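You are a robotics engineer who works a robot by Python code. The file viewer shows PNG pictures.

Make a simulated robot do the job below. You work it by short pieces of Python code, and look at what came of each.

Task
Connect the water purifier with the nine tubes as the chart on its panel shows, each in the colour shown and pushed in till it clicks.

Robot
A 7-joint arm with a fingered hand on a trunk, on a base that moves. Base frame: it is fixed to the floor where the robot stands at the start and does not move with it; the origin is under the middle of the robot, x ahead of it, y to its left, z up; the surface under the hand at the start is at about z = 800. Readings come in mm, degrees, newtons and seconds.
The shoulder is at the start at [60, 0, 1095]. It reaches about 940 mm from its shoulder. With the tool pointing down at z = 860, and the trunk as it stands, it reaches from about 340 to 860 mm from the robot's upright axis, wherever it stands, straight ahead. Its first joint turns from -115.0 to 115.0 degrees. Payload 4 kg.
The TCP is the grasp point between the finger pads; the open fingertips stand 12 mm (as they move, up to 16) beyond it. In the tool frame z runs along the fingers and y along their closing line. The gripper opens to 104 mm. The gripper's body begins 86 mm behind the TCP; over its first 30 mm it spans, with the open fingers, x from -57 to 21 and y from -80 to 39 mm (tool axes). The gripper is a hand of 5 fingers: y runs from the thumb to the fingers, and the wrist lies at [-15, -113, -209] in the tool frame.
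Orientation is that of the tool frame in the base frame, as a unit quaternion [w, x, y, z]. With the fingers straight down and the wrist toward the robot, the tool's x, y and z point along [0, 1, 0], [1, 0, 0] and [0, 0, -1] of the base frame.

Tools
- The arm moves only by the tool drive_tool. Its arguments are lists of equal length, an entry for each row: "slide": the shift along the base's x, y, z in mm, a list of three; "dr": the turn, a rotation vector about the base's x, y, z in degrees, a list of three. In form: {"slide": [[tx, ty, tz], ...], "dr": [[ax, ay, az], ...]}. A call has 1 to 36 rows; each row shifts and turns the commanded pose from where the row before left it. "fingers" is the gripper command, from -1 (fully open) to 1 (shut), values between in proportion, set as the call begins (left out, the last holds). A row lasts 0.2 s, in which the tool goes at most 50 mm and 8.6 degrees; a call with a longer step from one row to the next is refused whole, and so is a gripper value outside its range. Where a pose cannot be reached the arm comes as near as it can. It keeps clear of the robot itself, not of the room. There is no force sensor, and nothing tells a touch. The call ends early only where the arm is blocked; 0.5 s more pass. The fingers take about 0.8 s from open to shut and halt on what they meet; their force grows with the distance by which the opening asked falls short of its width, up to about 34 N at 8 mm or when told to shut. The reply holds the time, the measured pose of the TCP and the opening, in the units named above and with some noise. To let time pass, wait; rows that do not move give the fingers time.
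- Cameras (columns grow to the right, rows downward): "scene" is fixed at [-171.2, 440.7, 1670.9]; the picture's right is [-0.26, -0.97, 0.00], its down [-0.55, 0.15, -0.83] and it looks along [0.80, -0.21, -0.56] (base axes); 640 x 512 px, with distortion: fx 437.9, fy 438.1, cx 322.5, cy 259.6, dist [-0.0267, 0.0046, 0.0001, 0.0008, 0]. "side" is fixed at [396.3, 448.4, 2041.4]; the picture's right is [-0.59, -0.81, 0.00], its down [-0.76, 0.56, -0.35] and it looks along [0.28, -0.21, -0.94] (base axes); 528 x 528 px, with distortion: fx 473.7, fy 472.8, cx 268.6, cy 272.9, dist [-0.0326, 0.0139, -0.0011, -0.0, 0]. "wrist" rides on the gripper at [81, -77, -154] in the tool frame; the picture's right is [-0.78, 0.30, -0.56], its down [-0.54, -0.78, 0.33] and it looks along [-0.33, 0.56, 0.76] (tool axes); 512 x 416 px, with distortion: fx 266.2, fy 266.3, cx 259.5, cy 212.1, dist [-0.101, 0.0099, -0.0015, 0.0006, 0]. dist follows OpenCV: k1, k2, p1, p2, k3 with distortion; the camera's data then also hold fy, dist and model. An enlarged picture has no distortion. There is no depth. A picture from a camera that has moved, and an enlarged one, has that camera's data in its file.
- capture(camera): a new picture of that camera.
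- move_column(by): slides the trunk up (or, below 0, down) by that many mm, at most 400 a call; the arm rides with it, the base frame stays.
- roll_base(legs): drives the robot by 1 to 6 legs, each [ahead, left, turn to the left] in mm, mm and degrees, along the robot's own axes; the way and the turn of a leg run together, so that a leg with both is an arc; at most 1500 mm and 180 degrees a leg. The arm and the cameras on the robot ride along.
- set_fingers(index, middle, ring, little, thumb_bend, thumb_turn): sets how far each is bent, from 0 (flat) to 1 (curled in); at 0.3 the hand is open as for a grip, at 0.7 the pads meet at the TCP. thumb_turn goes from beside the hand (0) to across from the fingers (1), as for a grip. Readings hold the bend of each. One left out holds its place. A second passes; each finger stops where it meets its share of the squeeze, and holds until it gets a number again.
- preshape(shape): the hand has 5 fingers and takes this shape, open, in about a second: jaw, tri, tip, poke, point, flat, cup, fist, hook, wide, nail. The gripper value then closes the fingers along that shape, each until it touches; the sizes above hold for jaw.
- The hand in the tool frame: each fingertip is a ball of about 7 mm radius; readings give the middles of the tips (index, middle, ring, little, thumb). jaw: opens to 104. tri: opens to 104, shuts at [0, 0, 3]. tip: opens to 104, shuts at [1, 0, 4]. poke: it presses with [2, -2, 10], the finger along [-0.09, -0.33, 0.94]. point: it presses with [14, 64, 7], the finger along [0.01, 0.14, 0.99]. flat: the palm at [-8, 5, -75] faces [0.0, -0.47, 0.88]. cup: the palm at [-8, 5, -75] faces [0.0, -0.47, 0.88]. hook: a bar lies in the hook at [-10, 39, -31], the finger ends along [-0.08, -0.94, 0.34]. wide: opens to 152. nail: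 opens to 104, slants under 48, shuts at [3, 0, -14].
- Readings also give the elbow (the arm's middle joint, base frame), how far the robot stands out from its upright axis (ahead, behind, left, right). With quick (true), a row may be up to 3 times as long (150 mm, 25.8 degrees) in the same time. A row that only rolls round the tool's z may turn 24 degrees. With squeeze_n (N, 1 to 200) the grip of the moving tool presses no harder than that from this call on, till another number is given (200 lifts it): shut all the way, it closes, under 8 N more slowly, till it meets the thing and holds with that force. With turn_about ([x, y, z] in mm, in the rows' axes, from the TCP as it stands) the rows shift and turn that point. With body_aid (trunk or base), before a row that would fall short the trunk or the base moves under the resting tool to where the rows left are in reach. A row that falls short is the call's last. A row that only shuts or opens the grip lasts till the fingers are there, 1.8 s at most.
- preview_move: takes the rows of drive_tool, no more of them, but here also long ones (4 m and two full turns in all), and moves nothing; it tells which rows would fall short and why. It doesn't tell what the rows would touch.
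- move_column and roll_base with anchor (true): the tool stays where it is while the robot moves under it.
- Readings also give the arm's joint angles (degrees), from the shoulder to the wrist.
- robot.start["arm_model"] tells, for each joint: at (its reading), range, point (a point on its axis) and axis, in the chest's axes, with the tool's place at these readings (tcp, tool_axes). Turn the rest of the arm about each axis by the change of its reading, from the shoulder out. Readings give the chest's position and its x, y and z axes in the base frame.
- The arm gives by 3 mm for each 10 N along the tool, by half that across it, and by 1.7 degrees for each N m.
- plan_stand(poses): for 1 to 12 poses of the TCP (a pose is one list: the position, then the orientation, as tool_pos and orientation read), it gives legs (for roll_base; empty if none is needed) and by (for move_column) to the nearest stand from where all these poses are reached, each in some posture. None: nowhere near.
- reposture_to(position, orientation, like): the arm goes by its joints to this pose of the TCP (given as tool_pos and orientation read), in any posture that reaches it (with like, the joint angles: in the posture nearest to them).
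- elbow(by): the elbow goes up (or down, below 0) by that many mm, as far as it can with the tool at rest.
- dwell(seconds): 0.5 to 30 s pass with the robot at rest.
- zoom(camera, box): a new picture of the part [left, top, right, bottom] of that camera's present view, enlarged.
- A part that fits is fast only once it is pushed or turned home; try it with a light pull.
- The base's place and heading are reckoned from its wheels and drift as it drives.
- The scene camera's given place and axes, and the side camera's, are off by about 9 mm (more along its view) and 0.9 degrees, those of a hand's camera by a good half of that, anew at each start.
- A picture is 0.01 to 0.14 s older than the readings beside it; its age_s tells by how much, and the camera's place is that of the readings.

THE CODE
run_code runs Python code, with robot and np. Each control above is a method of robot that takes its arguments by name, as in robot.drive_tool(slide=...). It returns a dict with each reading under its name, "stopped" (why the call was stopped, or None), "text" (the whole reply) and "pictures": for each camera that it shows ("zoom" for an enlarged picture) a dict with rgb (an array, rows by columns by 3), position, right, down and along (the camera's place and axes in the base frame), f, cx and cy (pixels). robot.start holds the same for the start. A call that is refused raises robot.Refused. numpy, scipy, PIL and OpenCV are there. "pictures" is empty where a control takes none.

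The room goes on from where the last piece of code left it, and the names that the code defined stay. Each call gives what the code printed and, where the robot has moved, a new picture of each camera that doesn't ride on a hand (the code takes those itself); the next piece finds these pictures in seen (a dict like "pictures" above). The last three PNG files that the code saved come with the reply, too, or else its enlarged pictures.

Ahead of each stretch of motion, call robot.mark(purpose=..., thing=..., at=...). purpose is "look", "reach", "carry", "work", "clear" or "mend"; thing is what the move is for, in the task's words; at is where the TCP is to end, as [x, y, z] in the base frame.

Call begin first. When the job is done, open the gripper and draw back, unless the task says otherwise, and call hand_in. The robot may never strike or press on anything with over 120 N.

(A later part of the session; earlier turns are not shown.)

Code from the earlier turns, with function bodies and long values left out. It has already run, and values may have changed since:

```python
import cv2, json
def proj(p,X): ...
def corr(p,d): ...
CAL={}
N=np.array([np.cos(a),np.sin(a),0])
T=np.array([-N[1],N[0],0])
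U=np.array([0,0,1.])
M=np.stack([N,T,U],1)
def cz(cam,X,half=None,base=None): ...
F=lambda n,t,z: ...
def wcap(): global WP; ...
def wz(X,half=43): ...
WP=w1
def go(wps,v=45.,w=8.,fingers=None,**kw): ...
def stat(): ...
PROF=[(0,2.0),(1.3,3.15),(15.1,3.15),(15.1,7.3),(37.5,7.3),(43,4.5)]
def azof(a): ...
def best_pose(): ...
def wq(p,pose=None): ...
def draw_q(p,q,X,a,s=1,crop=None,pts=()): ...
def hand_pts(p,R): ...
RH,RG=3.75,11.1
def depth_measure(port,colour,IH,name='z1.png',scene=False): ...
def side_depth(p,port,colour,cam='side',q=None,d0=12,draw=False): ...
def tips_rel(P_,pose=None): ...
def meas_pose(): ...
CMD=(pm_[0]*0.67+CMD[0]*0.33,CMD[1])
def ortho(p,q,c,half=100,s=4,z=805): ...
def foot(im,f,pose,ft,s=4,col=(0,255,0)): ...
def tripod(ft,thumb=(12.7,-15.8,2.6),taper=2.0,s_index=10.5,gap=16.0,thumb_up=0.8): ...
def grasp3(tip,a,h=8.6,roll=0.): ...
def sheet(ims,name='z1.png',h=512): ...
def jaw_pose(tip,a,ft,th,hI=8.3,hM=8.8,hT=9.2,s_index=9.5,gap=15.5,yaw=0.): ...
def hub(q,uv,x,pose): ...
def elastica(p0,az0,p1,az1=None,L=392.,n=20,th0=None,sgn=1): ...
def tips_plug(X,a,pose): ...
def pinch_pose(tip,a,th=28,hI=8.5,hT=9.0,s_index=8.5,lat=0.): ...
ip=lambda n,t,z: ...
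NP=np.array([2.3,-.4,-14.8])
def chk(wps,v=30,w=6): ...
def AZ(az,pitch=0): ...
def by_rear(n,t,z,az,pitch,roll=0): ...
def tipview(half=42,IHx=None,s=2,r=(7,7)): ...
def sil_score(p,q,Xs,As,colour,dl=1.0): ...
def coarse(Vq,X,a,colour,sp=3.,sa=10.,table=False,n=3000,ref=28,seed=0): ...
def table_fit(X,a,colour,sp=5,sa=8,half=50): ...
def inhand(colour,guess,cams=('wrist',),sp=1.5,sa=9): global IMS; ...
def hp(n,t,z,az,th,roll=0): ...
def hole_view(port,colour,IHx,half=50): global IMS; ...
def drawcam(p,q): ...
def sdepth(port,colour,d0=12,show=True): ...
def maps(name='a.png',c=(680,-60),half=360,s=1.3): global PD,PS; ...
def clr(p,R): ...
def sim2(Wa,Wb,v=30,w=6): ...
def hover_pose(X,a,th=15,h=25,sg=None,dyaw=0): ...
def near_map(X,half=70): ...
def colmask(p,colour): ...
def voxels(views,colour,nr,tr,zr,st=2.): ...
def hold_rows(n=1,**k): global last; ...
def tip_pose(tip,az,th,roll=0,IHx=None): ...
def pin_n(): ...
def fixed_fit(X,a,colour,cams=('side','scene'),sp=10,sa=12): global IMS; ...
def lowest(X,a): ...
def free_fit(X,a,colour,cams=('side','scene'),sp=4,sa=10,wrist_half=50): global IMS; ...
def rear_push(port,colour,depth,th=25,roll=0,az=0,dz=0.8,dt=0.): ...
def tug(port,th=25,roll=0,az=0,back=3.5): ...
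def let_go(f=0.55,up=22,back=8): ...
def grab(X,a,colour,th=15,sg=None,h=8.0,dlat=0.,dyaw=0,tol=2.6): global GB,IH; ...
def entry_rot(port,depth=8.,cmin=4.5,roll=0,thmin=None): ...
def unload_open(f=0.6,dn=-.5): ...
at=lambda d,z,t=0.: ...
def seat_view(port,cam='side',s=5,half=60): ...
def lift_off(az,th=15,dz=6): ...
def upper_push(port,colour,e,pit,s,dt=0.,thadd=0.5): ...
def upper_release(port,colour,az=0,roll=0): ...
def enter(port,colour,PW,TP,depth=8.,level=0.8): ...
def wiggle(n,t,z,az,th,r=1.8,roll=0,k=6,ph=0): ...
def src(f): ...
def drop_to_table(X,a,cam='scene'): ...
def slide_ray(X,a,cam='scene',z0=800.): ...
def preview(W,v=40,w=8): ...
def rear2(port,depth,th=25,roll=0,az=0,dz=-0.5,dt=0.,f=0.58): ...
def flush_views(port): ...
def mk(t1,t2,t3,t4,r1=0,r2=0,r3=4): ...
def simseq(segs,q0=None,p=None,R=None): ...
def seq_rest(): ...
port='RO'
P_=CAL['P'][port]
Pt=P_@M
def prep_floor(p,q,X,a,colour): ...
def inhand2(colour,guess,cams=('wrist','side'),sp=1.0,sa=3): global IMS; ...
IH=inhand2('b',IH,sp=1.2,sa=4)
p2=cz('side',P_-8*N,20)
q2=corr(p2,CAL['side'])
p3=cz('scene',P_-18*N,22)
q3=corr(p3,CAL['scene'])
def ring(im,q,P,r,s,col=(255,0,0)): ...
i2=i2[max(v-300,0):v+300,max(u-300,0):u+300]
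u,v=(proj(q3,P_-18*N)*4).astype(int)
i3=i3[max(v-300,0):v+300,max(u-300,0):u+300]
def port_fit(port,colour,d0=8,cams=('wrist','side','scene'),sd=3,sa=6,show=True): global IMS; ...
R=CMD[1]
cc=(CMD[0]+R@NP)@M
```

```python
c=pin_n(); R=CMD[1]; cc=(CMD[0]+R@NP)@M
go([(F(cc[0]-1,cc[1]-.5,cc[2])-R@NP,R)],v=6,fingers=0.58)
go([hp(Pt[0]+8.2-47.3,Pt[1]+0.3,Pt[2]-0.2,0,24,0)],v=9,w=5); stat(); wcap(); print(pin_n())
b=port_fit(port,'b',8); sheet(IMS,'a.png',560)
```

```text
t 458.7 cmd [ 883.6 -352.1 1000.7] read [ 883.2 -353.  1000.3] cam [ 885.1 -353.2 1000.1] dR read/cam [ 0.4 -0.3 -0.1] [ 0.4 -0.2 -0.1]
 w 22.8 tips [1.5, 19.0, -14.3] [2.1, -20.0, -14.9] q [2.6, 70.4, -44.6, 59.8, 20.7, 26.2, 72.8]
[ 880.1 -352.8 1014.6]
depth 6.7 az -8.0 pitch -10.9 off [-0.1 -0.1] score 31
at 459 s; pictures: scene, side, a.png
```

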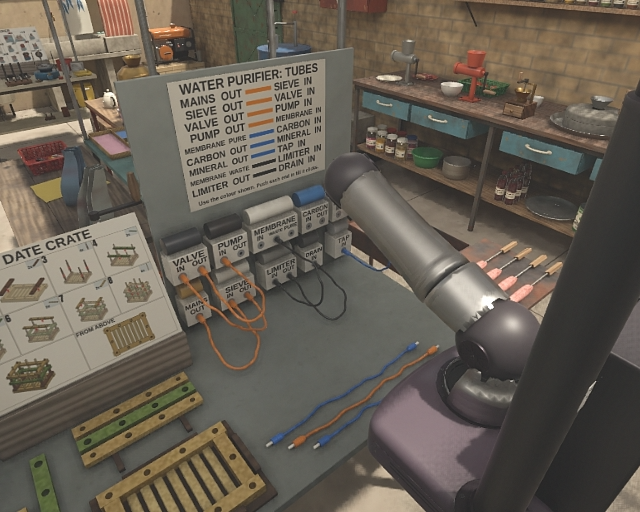

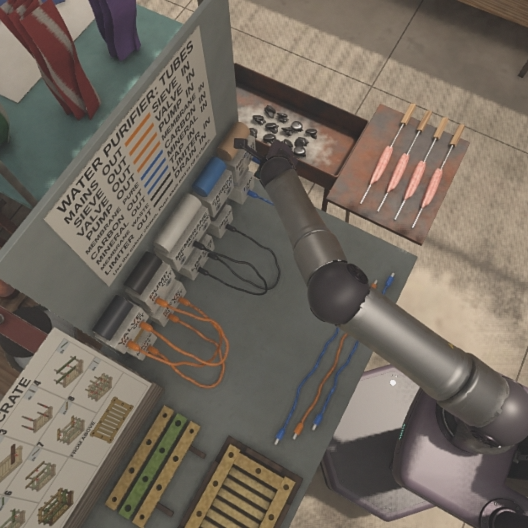

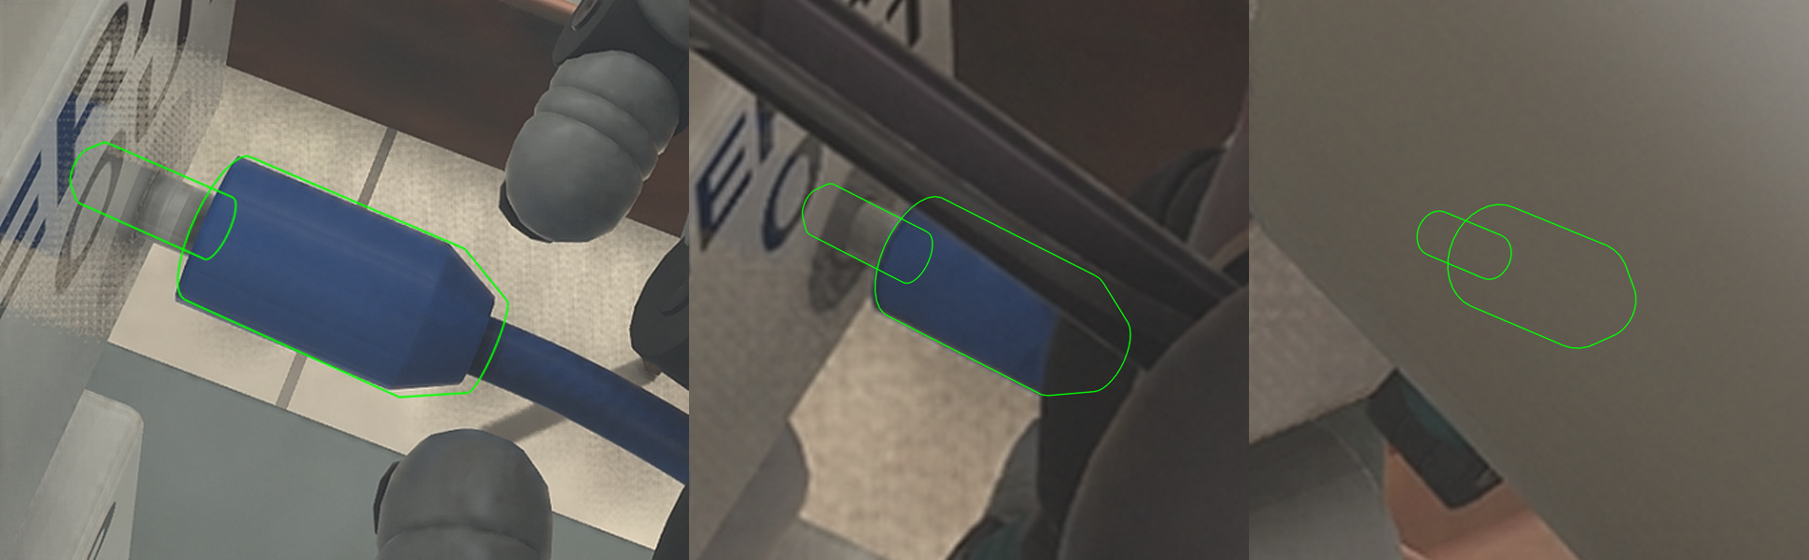

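```python
hold_rows(fingers=1.0,squeeze_n=25); stat()
go([hp(Pt[0]-27.2,Pt[1]+0.,Pt[2]-1.0,0,24)],v=4); stat(); print(pin_n()); wcap()
sheet(flush_views(port)[:2],'a.png',500)
```

```text
t 460.6 cmd [ 883.6 -352.1 1000.7] read [ 883.7 -353.8 1000.9] cam [ 884.  -352.9  999.8] dR read/cam [ 0.4 -0.3  0.1] [ 0.5 -0.1 -0.1]
 w 0.8 tips [4.1, 5.8, -13.0] [1.6, -10.6, -14.9] q [2.6, 70.5, -44.6, 59.8, 20.7, 26.2, 72.8]
t 461.8 cmd [ 895.5 -352.4  999.9] read [ 889.4 -354.6  998.8] cam [ 890.2 -354.5  998.6] dR read/cam [ 0.5 -0.1 -0.1] [ 0.5 -0.  -0.4]
 w 0.0 tips [3.9, 5.0, -13.1] [1.7, -9.6, -15.2] q [3.2, 71.9, -44.9, 56.9, 20.7, 27.9, 73.7]
[ 885.9 -354.2 1013.2]
at 462 s; pictures: scene, side, a.png
```

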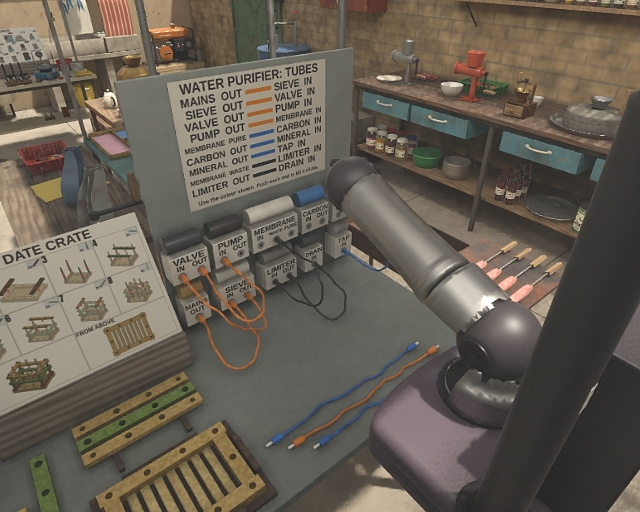

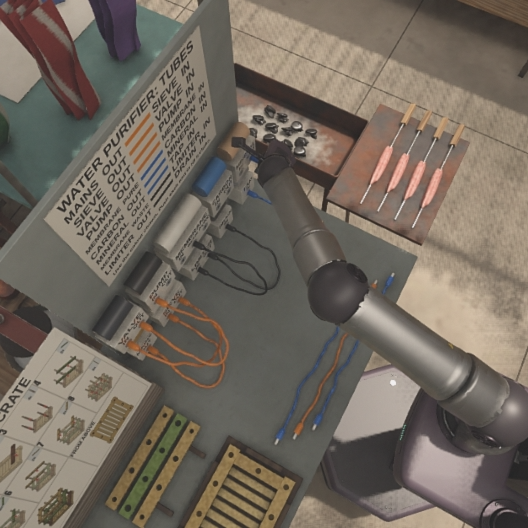

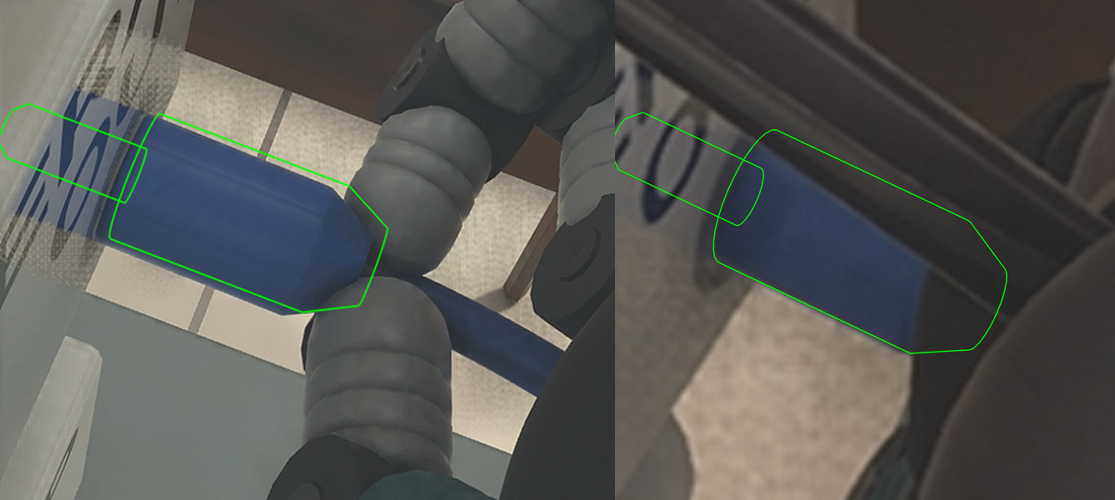

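```python
tug(port); wcap(); ims=flush_views(port)[:2]
XB,aB=fixed_fit(F(532,-257,807.6),AZ(-90),'b',cams=('scene',),sp=4,sa=6)
c=pin_n(); g=(XB-32*aB)@M; az=azof(aB)
W=[hp(c[0]-9,c[1],c[2]+26,0,24),hp(830,-340,1062,-10,23),hp(740,-305,1060,-35,20),hp(625,-260,990,-66,17),hp(g[0]+8,g[1]-3,885,az+3,15),hover_pose(XB,aB,15,30,32)]
Q=chk(W,40,8); print(Q[::3]); r=preview(W,40,8)
sheet(ims+IMS,'a.png',450)
```

```text
t 463.3 cmd [ 885.3 -352.4  999.9] read [ 888.2 -353.6 1001.2] cam [ 889.7 -352.3 1000.7] dR read/cam [ 0.4 -0.2  0. ] [ 0.4 -0.2 -0. ]
 w 0.0 tips [3.9, 5.0, -13.1] [1.7, -9.6, -15.2] q [2.8, 70.8, -44.6, 58.8, 20.7, 26.7, 73.1]
pulled [-0.9  1.6  2.2]
plug [ 532.1 -257.3  807.6] az -89.9 [(46, 48)] score 28
clearance {'cam': 60, 'wrist': 120, 'flange': 64, 'thumb': 42} end q [-18.  87. -52.  92.  41.  60. 140.] min|J6| 27.0 margin [ 89.  68.  81.  55. 123.  53.  32.] maxstep 7.0
[[  2.1  68.7 -45.2  60.4  20.1  27.3  72.4]
 [-11.4  65.1 -58.1  75.3  19.4  37.5  89.3]
 [-19.8  67.2 -65.2  82.9  20.2  52.2 106.3]
 [-22.7  72.4 -64.3  89.9  25.6  61.2 121.8]
 [-22.1  77.9 -58.5  96.5  33.8  61.5 132. ]
 [-17.6  87.3 -51.7  91.5  40.8  60.4 139.7]]
16 every row is in reach
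fingertips at the last pose, as now bent (base frame): [[574.0, 17.0, 829.0], [569.0, 40.0, 870.0], [564.0, 58.0, 873.0], [560.0, 71.0, 874.0], [586.0, 25.0, 830.0]]
at 463 s; pictures: scene, side, a.png
```

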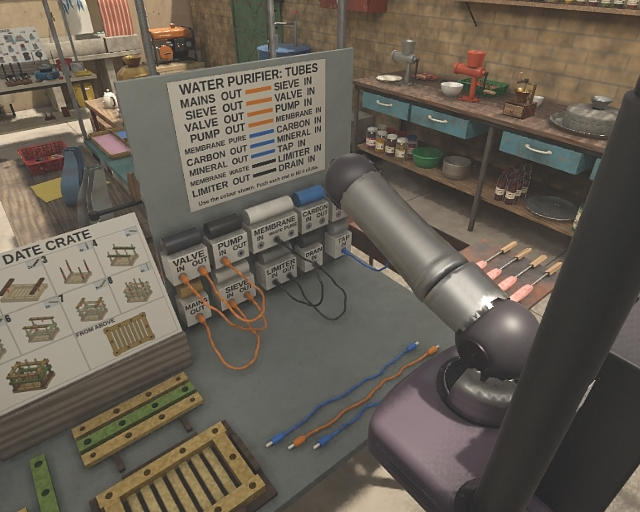

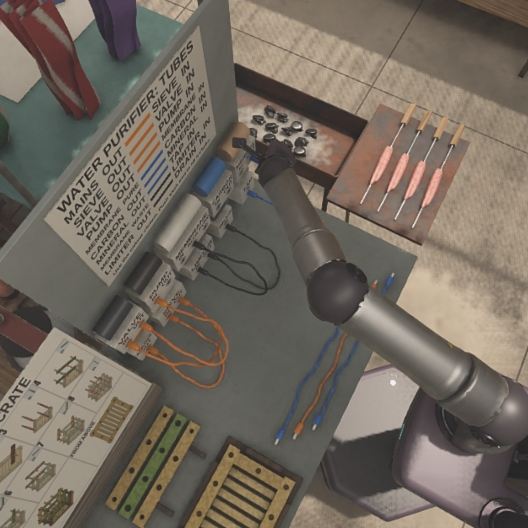

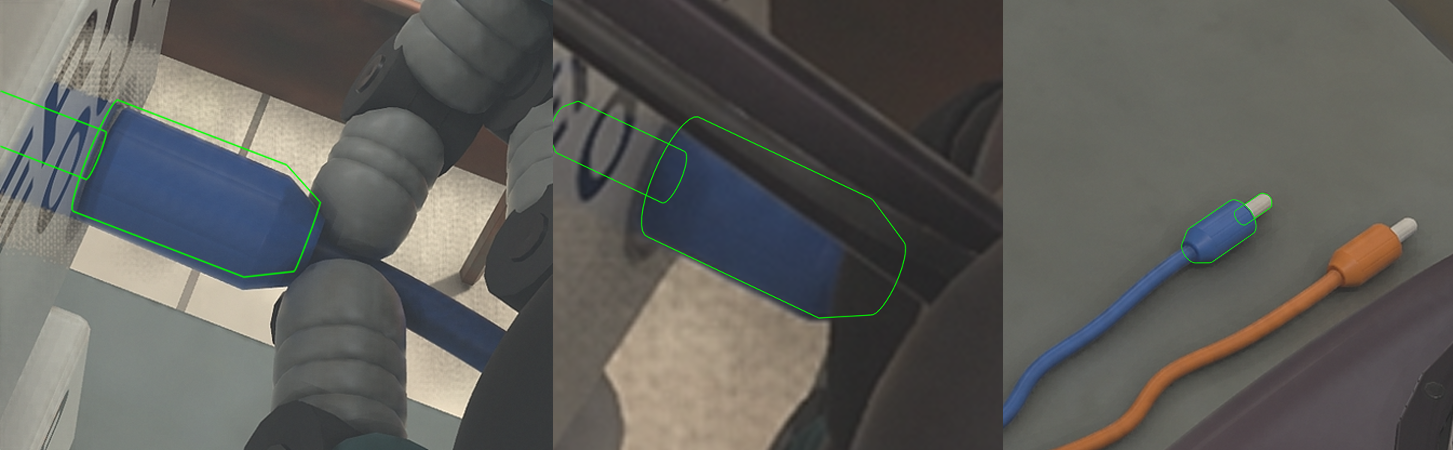

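```python
robot.mark(purpose='clear',thing='blue tube at MINERAL OUT',at=list(map(float,W[0][0])))
w0=let_go(up=26,back=9)
robot.mark(purpose='reach',thing='blue tube (MEMBRANE PURE to CARBON IN), right plug',at=list(map(float,hover_pose(XB,aB,15,7.8,32)[0])))
go([w0]+W[1:],v=40,w=8); stat(); wcap()
X2,a2,img=table_fit(XB,aB,'b',3,5)
sheet([img,WP['rgb']]+seat_view('RO')[1:]+seat_view('RO','scene')[1:],'a.png',450)
print(sdepth('RO','b',14.5)[0])
```

```text
t 468.9 cmd [ 531.6 -226.9  815.1] read [ 532.3 -228.6  815.7] cam [ 532.6 -228.7  815.2] dR read/cam [-0.1 -0.6  0.1] [-0.1 -0.4 -0. ]
 w 24.2 tips [3.1, 18.3, -13.9] [3.2, -19.9, -15.1] q [-17.3, 87.1, -51.6, 91.6, 40.9, 59.7, 139.5]
plug [ 531.5 -257.   807.6] az -90.3 [(113, 136)] score 30 was [ 532.1 -257.3  807.6] -89.9
  side depth (array([15.4, -0.5, -0. ]), -0.0, [(36, 38)])
15.37941485379082
at 469 s; pictures: scene, side, a.png
```

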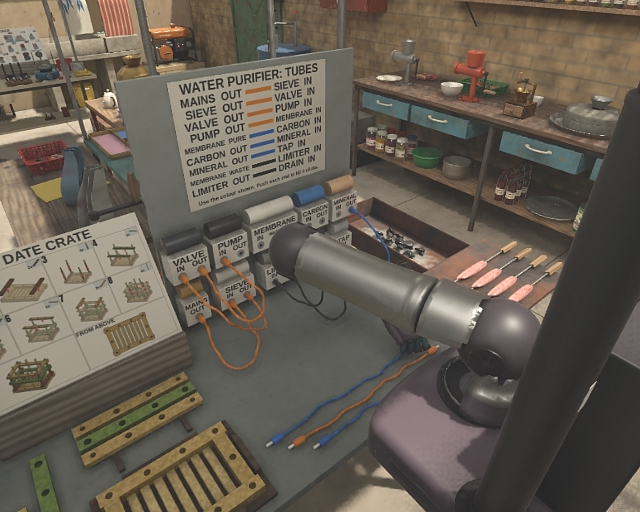

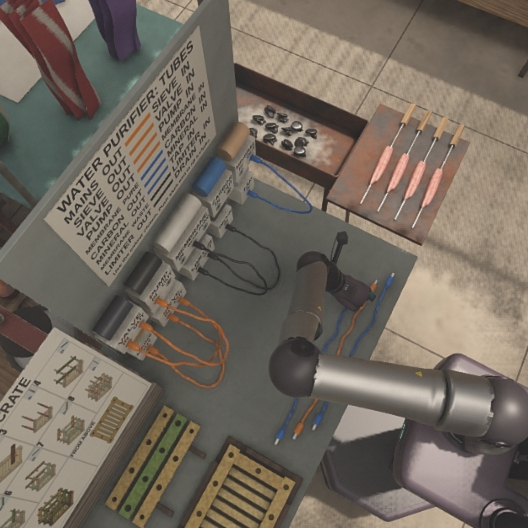

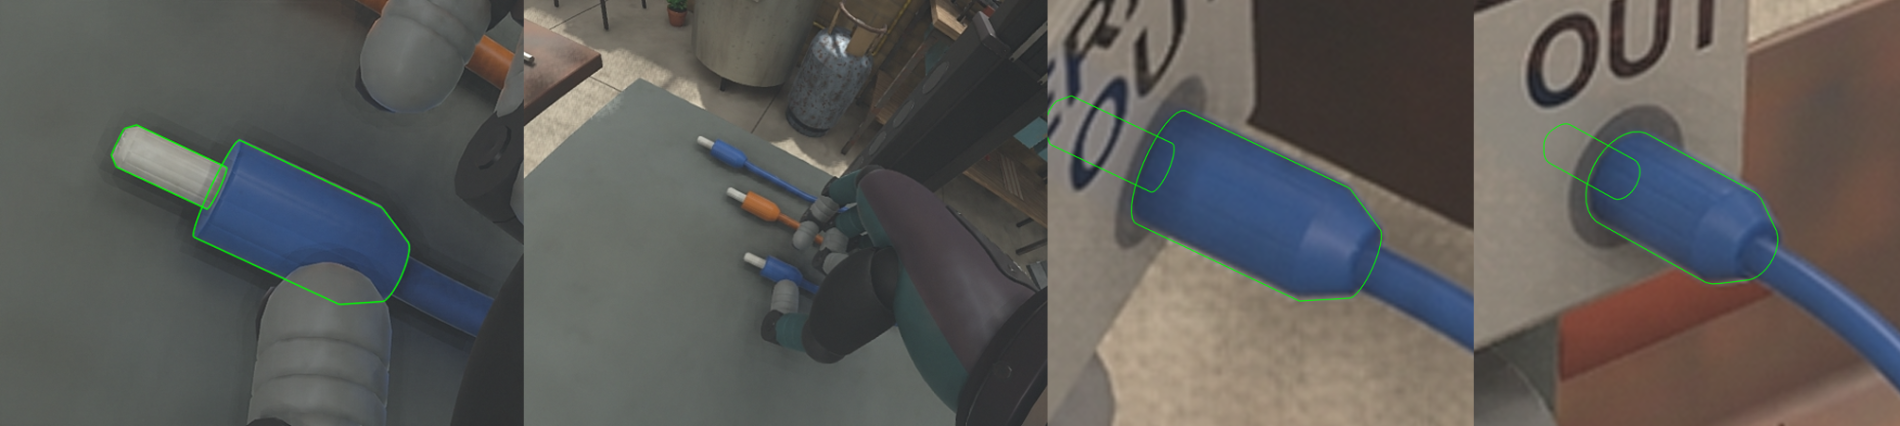

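```python
az=azof(a2); g=(X2-32*a2)@M
r=grab(X2,a2,'b',th=18,sg=32,h=7.8)
port='CI'; P_=CAL['P'][port]; Pt=P_@M
W=[hp(g[0]+8,g[1]+3,845,az+2,21),hp(590,-215,915,-76,29),hp(670,-205,985,-55,34),hp(755,-196,1026,-30,31),hp(825,-190,1023,-10,24),hp(867,Pt[1],1013,0,18)]
Q=chk(W,22,6)
sheet(IMS+[WP['rgb']],'a.png',500)
```

```text
down at [ 532.2 -225.4  808.9] tips [3.1, 18.3, -13.9] [3.2, -19.9, -15.1]
t 471.4 cmd [ 531.3 -227.4  793. ] read [ 531.3 -227.9  793.4] cam [ 532.5 -226.8  792.6] dR read/cam [-0.4 -0.3  0.2] [-0.3 -0.2  0. ]
 w 11.8 tips [2.8, 11.6, -13.7] [2.8, -15.0, -14.3] q [-18.4, 91.1, -50.9, 89.3, 41.7, 58.6, 144.0]
tip [ 533.  -255.8  807.5] az -88.7 pitch 0.9 | tool tip [31.5 -1.5 -4.9] theta 17.3 psi -1.6 cam lead 37.7 [(117, 142)] score 30
   index [-30.4 -12.2  -0.1] thumb [-29.9  14.4   0.5] middle [-51.3   2.5  32.3]
clearance {'cam': 53, 'wrist': 109, 'flange': 65, 'thumb': 48} end q [-19.  68. -51.  71.  15.  34.  87.] min|J6| 32.0 margin [ 73.  65.  80.  56. 123.  55.  28.] maxstep 5.0
at 471 s; pictures: scene, side, a.png
```

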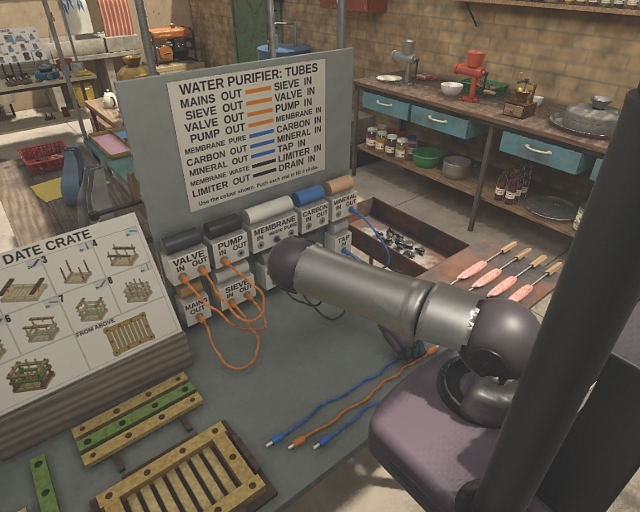

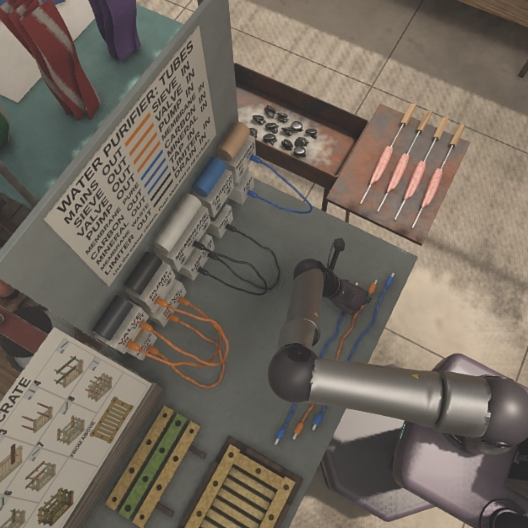

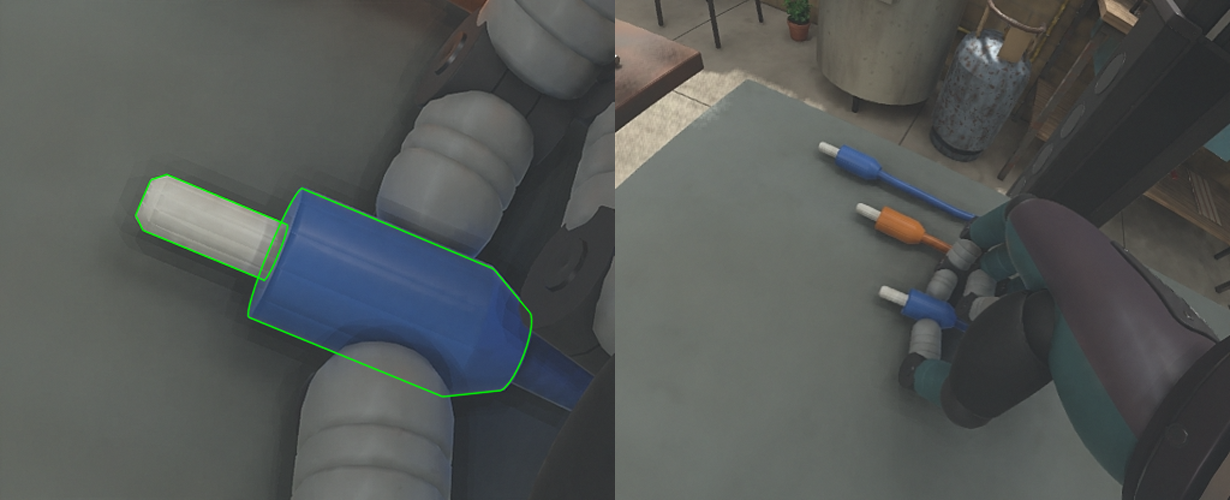

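```python
robot.mark(purpose='carry',thing='blue tube to CARBON IN',at=list(map(float,W[-1][0])))
lift_off(az,18)
go(W,v=22,w=6,fingers=1.0,squeeze_n=26); stat(); wcap()
IH=inhand2('b',IH,cams=('wrist','side'),sp=2,sa=9)
sheet(IMS+[WP['rgb']],'a.png',500)
```

```text
t 477.2 cmd [ 869.4 -189.8  998.2] read [ 868.3 -191.5  998. ] cam [ 870.7 -189.7  998.7] dR read/cam [ 0.1 -0.2 -0.1] [ 0.2 -0.2 -0.2]
 w 8.0 tips [3.3, 10.1, -12.9] [2.4, -13.5, -15.1] q [-19.4, 68.2, -50.9, 71.7, 15.8, 33.7, 86.2]
tip [ 898.4 -188.2 1016.8] az 1.5 pitch 7.1 | tool tip [33.2 -2.2 -8.6] theta 11.1 psi -1.6 [(117, 141), (7, 57)] score 20
   index [-30.5 -11.4  -1.5] thumb [-31.1  12.2   0.4]
at 479 s; pictures: scene, side, a.png
```

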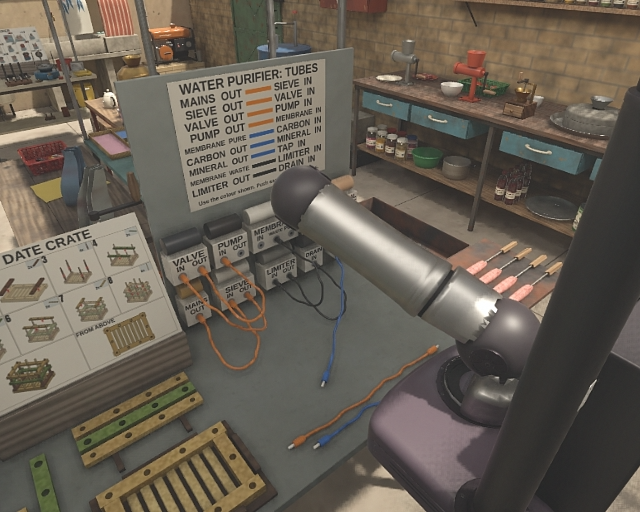

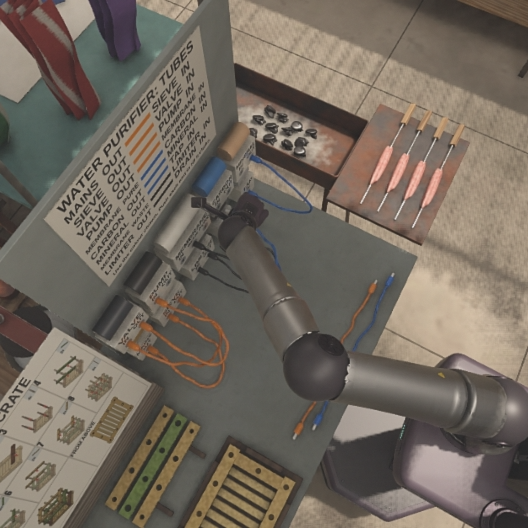

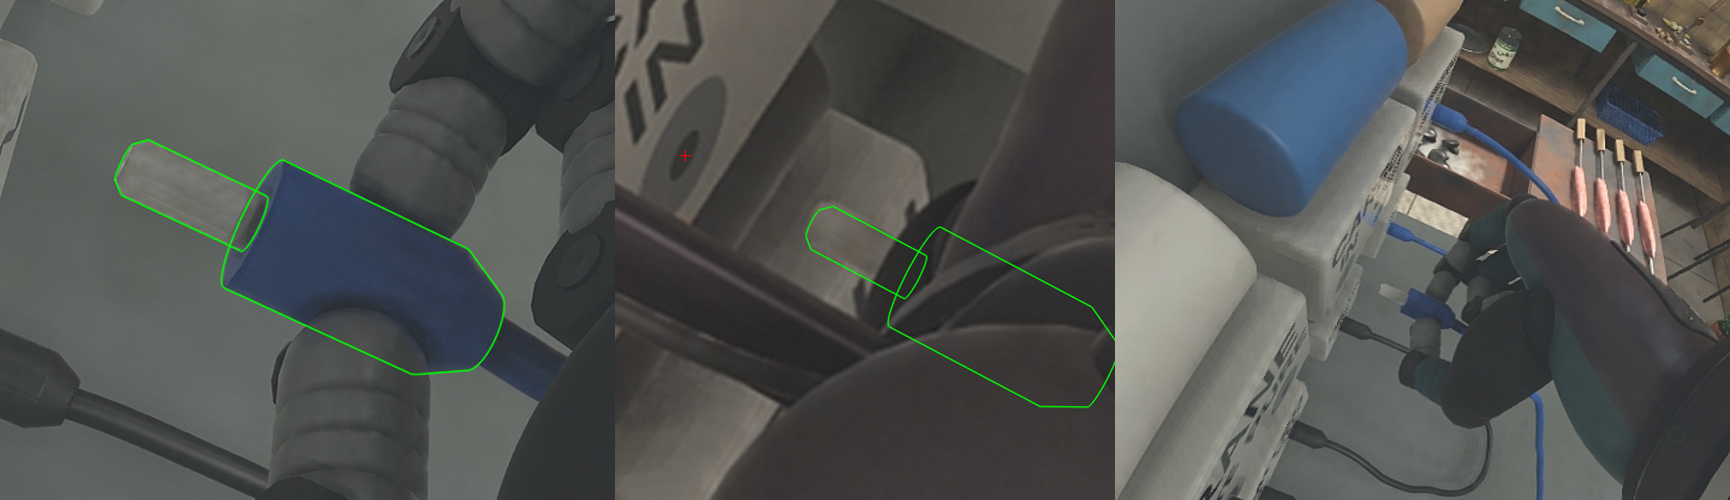

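```python
eaz,eth,pit=entry_rot(port,depth=15,cmin=5.5); sl=np.tan(np.radians(pit))
go([tip_pose(P_+F(-8,0,-7*sl),eaz,eth)],v=7); stat(); wcap()
IH=inhand2('b',IH,cams=('wrist','side'),sp=.8,sa=2.5)
e=(best_pose()[0]+best_pose()[1]@IH[0]-P_)@M; print('e',e)
sheet(IMS+[WP['rgb']],'a.png',500)
```

```text
entry az -1.6 tilt 15.1 plug pitch 4.0 {'cam': 6, 'wrist': 74, 'flange': 22, 'thumb': 9}
t 479.8 cmd [ 880.9 -190.7  997.9] read [ 881.4 -192.2  997.2] cam [ 882.5 -191.3  996.7] dR read/cam [ 0.1 -0.3  0. ] [-0.  -0.2 -0.1]
 w 8.0 tips [3.3, 10.1, -12.9] [2.4, -13.5, -15.1] q [-17.4, 70.6, -51.3, 64.6, 15.2, 41.1, 87.3]
tip [ 911.3 -190.8 1013.2] az -0.8 pitch 3.4 | tool tip [32.9 -1.5 -7.6] theta 11.8 psi -0.9 [(117, 141), (11, 56)] score 23
   index [-30.2 -11.1  -0.8] thumb [-31.2  12.5   1.1]
e [-7.4 -1.4 -2.1]
at 480 s; pictures: scene, side, a.png
```

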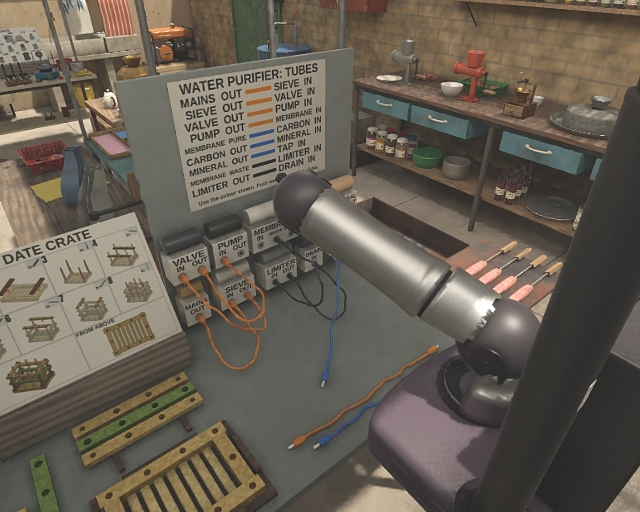

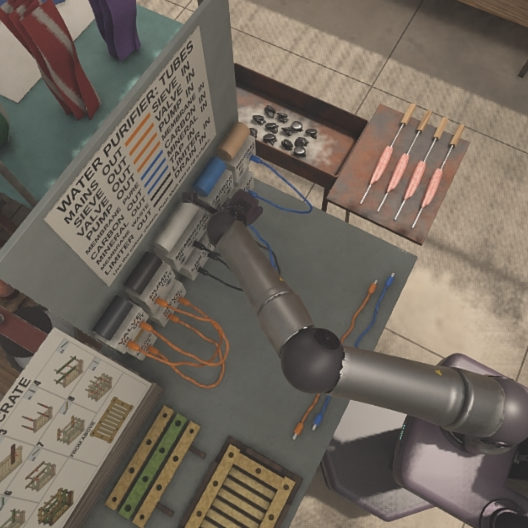

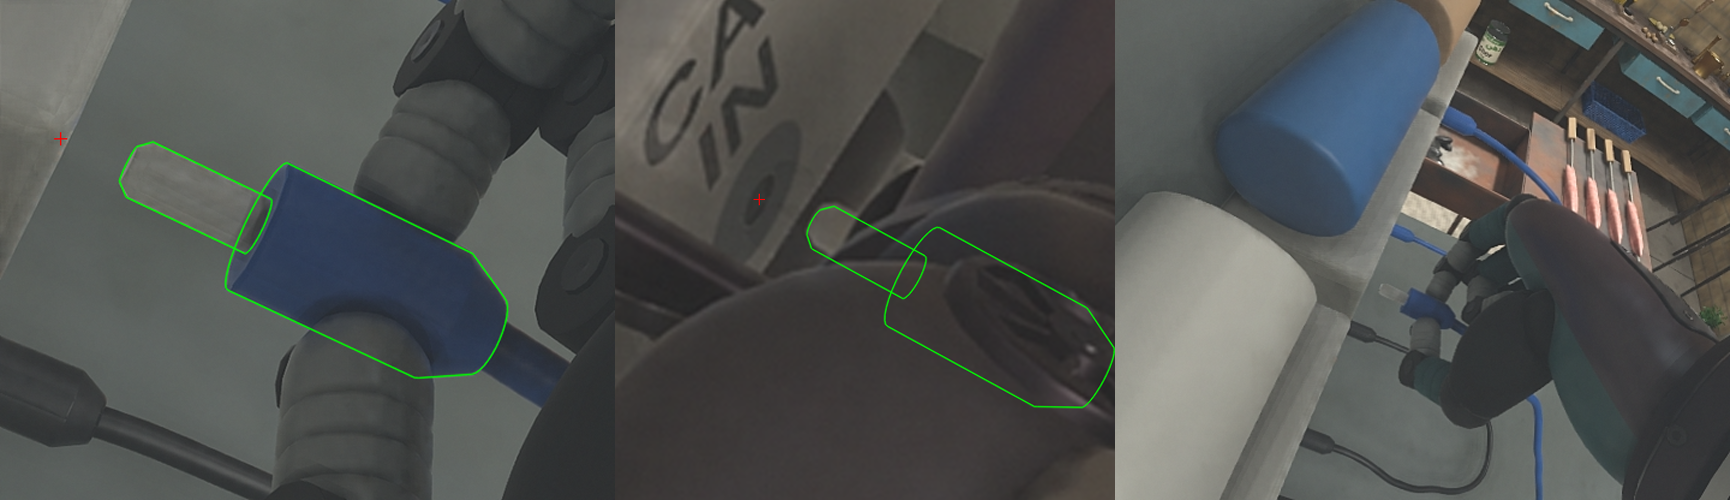

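```python
def upper_push2(port,e,pit,s,dl=1.2):
    sl=np.tan(np.radians(pit)); base=CMD[0].copy(); R=CMD[1]; off=(best_pose()[0]-CMD[0])@M
    base=base+F(*off)*0.0
    at=lambda d,t,z:(base+F(d-e[0],t-e[1],z-e[2]),R)
    go([at(-2,0,-2*sl+.2),at(3.5,dl*.4,2*sl+.3),at(8.0,dl,(s-3)*sl*.8+.4)],v=4,w=2); stat(); c=pin_n(); cc=(CMD[0]+R@NP)@M; print('lag',cc-c,'was',-off)
    if (cc-c)[0]+off[0]>3.2: print('RESISTS'); return None
    Pt=CAL['P'][port]@M; nh=Pt[0]+15.1-s
    go([(F(nh+6,cc[1]+.3,cc[2]+(s-3)*sl*.2-.5)-R@NP,R)],v=3.5); stat(); c=pin_n(); print('pinch',c,'home at %.1f'%nh,'lag %.1f'%(nh+6-c[0])); return c[0]-nh
robot.mark(purpose='work',thing='blue tube into CARBON IN',at=list(map(float,CMD[0]+N*23)))
r=upper_push2(port,np.array([-7.0,-1.2,-1.6]),3.6,30.7,dl=1.0); print(r); wcap()
sheet(flush_views(port),'a.png',500)
```

```text
t 481.6 cmd [ 895.9 -188.5 1001.3] read [ 895.1 -192.2 1001. ] cam [ 894.9 -192.1  999.6] dR read/cam [ 0.2 -0.1 -0.3] [ 0.2 -0.1 -0.4]
 w 7.3 tips [3.7, 9.9, -13.6] [1.7, -13.0, -15.1] q [-16.0, 71.9, -51.3, 59.9, 15.1, 44.0, 88.0]
lag [0.9 3.7 1. ] was [-0.7  0.7  0.6]
t 483.5 cmd [ 910.7 -188.2 1001.2] read [ 902.5 -191.3 1002. ] cam [ 904.3 -191.9 1000.2] dR read/cam [-0.  -0.2 -0.6] [-0.  -0.2 -0.7]
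 w 7.9 tips [3.7, 9.9, -13.6] [-1.9, -12.4, -15.9] q [-14.7, 73.5, -51.3, 56.1, 15.1, 46.2, 88.9]
pinch [ 901.8 -191.1 1016. ] home at 903.1 lag 7.4
-1.3538875649445572
at 484 s; pictures: scene, side, a.png
```

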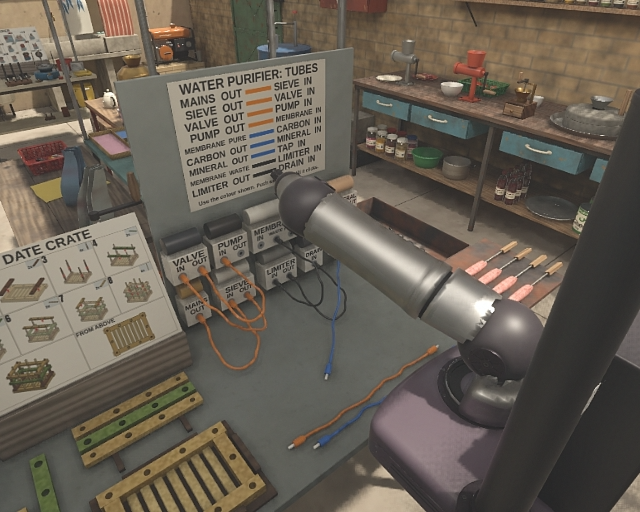

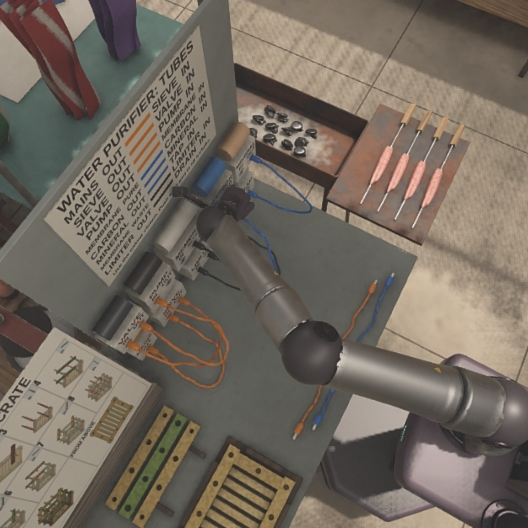

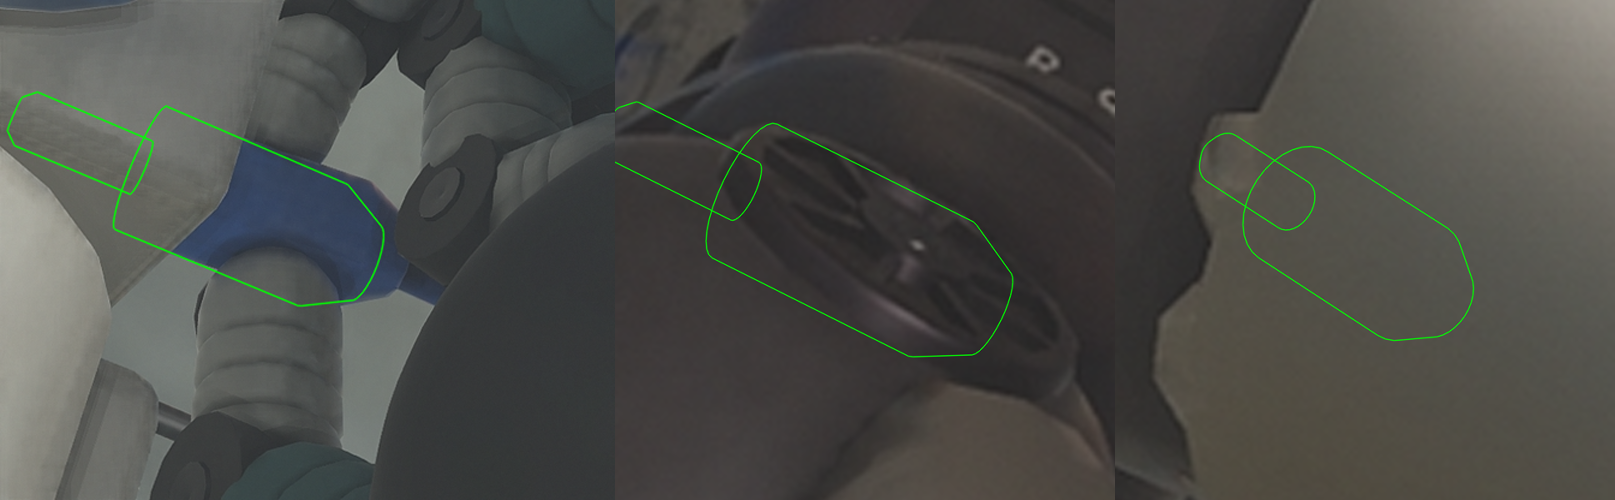

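```python
ims=rear2(port,11.0,th=24,dz=-0.5,dt=0.2)
sheet(ims,'a.png',500)
```

```text
t 488.6 cmd [ 886.4 -189.6 1000.8] read [ 883.6 -191.9 1001. ] cam [ 886.1 -191.1 1001.2] dR read/cam [ 0.4  0.3 -0. ] [ 0.2  0.3 -0.1]
 w 2.6 tips [3.7, 6.3, -14.1] [1.8, -10.9, -15.9] q [-19.5, 68.6, -51.0, 72.5, 17.1, 28.2, 88.8]
t 489.8 cmd [ 895.5 -189.6  999.9] read [ 891.7 -191.9  998.6] cam [ 891.4 -191.5  999.9] dR read/cam [ 0.3  0.2 -0. ] [ 0.3  0.3 -0.1]
 w 0.3 tips [3.7, 6.3, -14.1] [0.4, -10.3, -14.4] q [-19.0, 69.6, -51.0, 70.4, 17.1, 29.4, 89.2]
pinch [ 887.7 -191.4 1013.7]
at 490 s; pictures: scene, side, a.png
```

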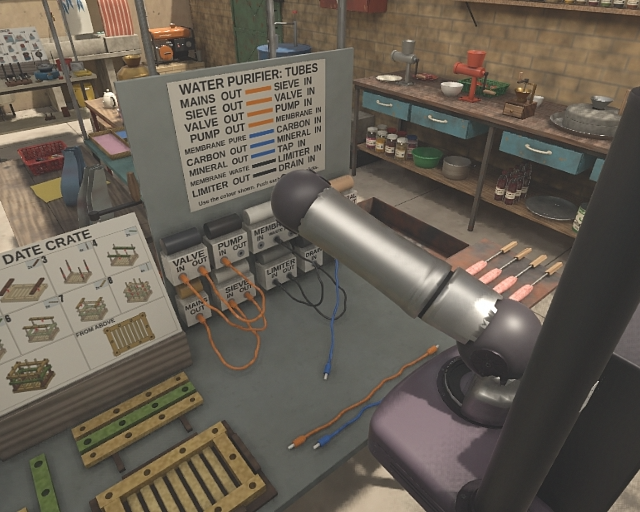

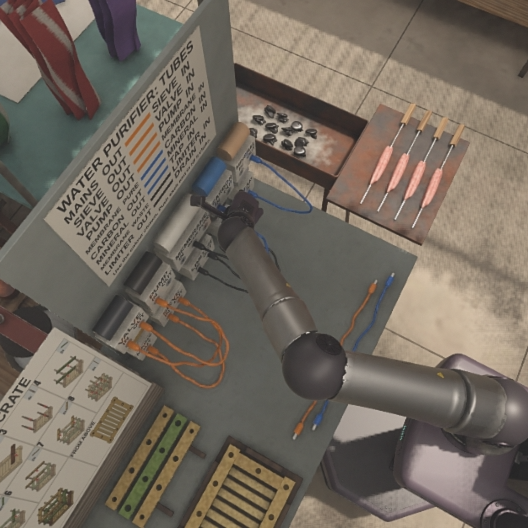

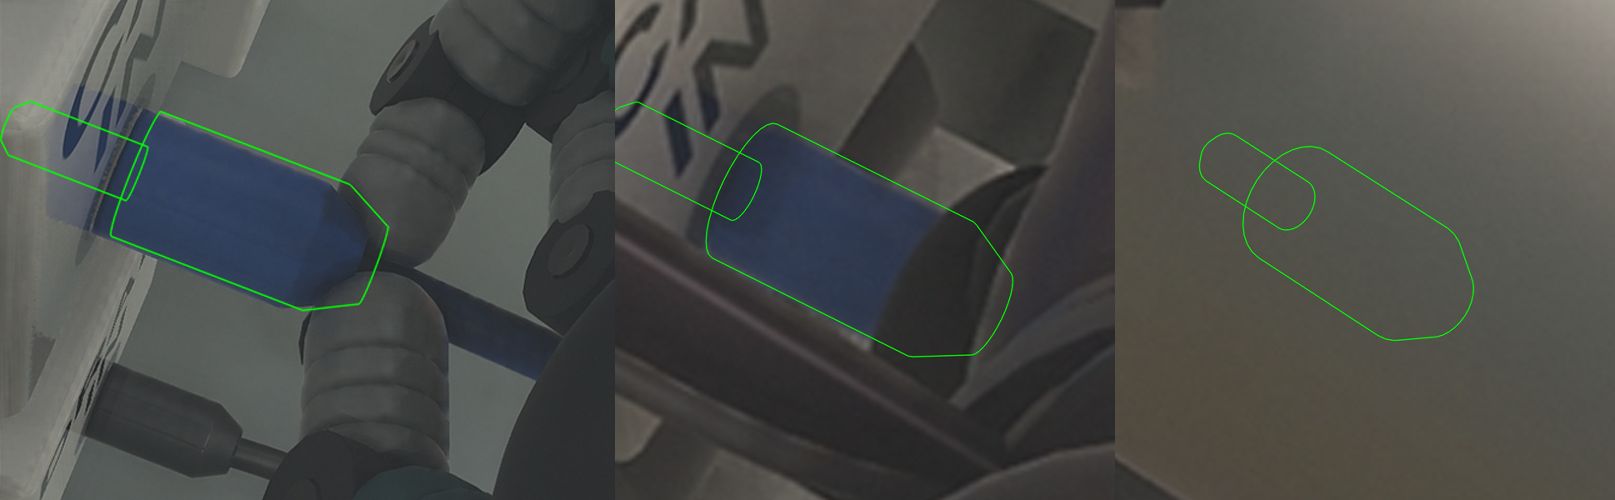

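```python
tug(port); wcap(); ims=flush_views(port)[:2]
maps(); sheet(ims,'z1.png',400)
```

```text
t 491.1 cmd [ 887.1 -189.6  999.9] read [ 888.4 -190.3 1000.2] cam [ 890.3 -190.4 1000.5] dR read/cam [0.3 0.  0.1] [ 0.1  0.1 -0. ]
 w 0.1 tips [3.8, 6.7, -12.5] [1.5, -10.2, -14.7] q [-19.4, 68.9, -51.0, 71.7, 17.1, 28.5, 89.0]
pulled [-2.2  1.4  1.1]
at 491 s; pictures: scene, side, a.png, z1.png
```

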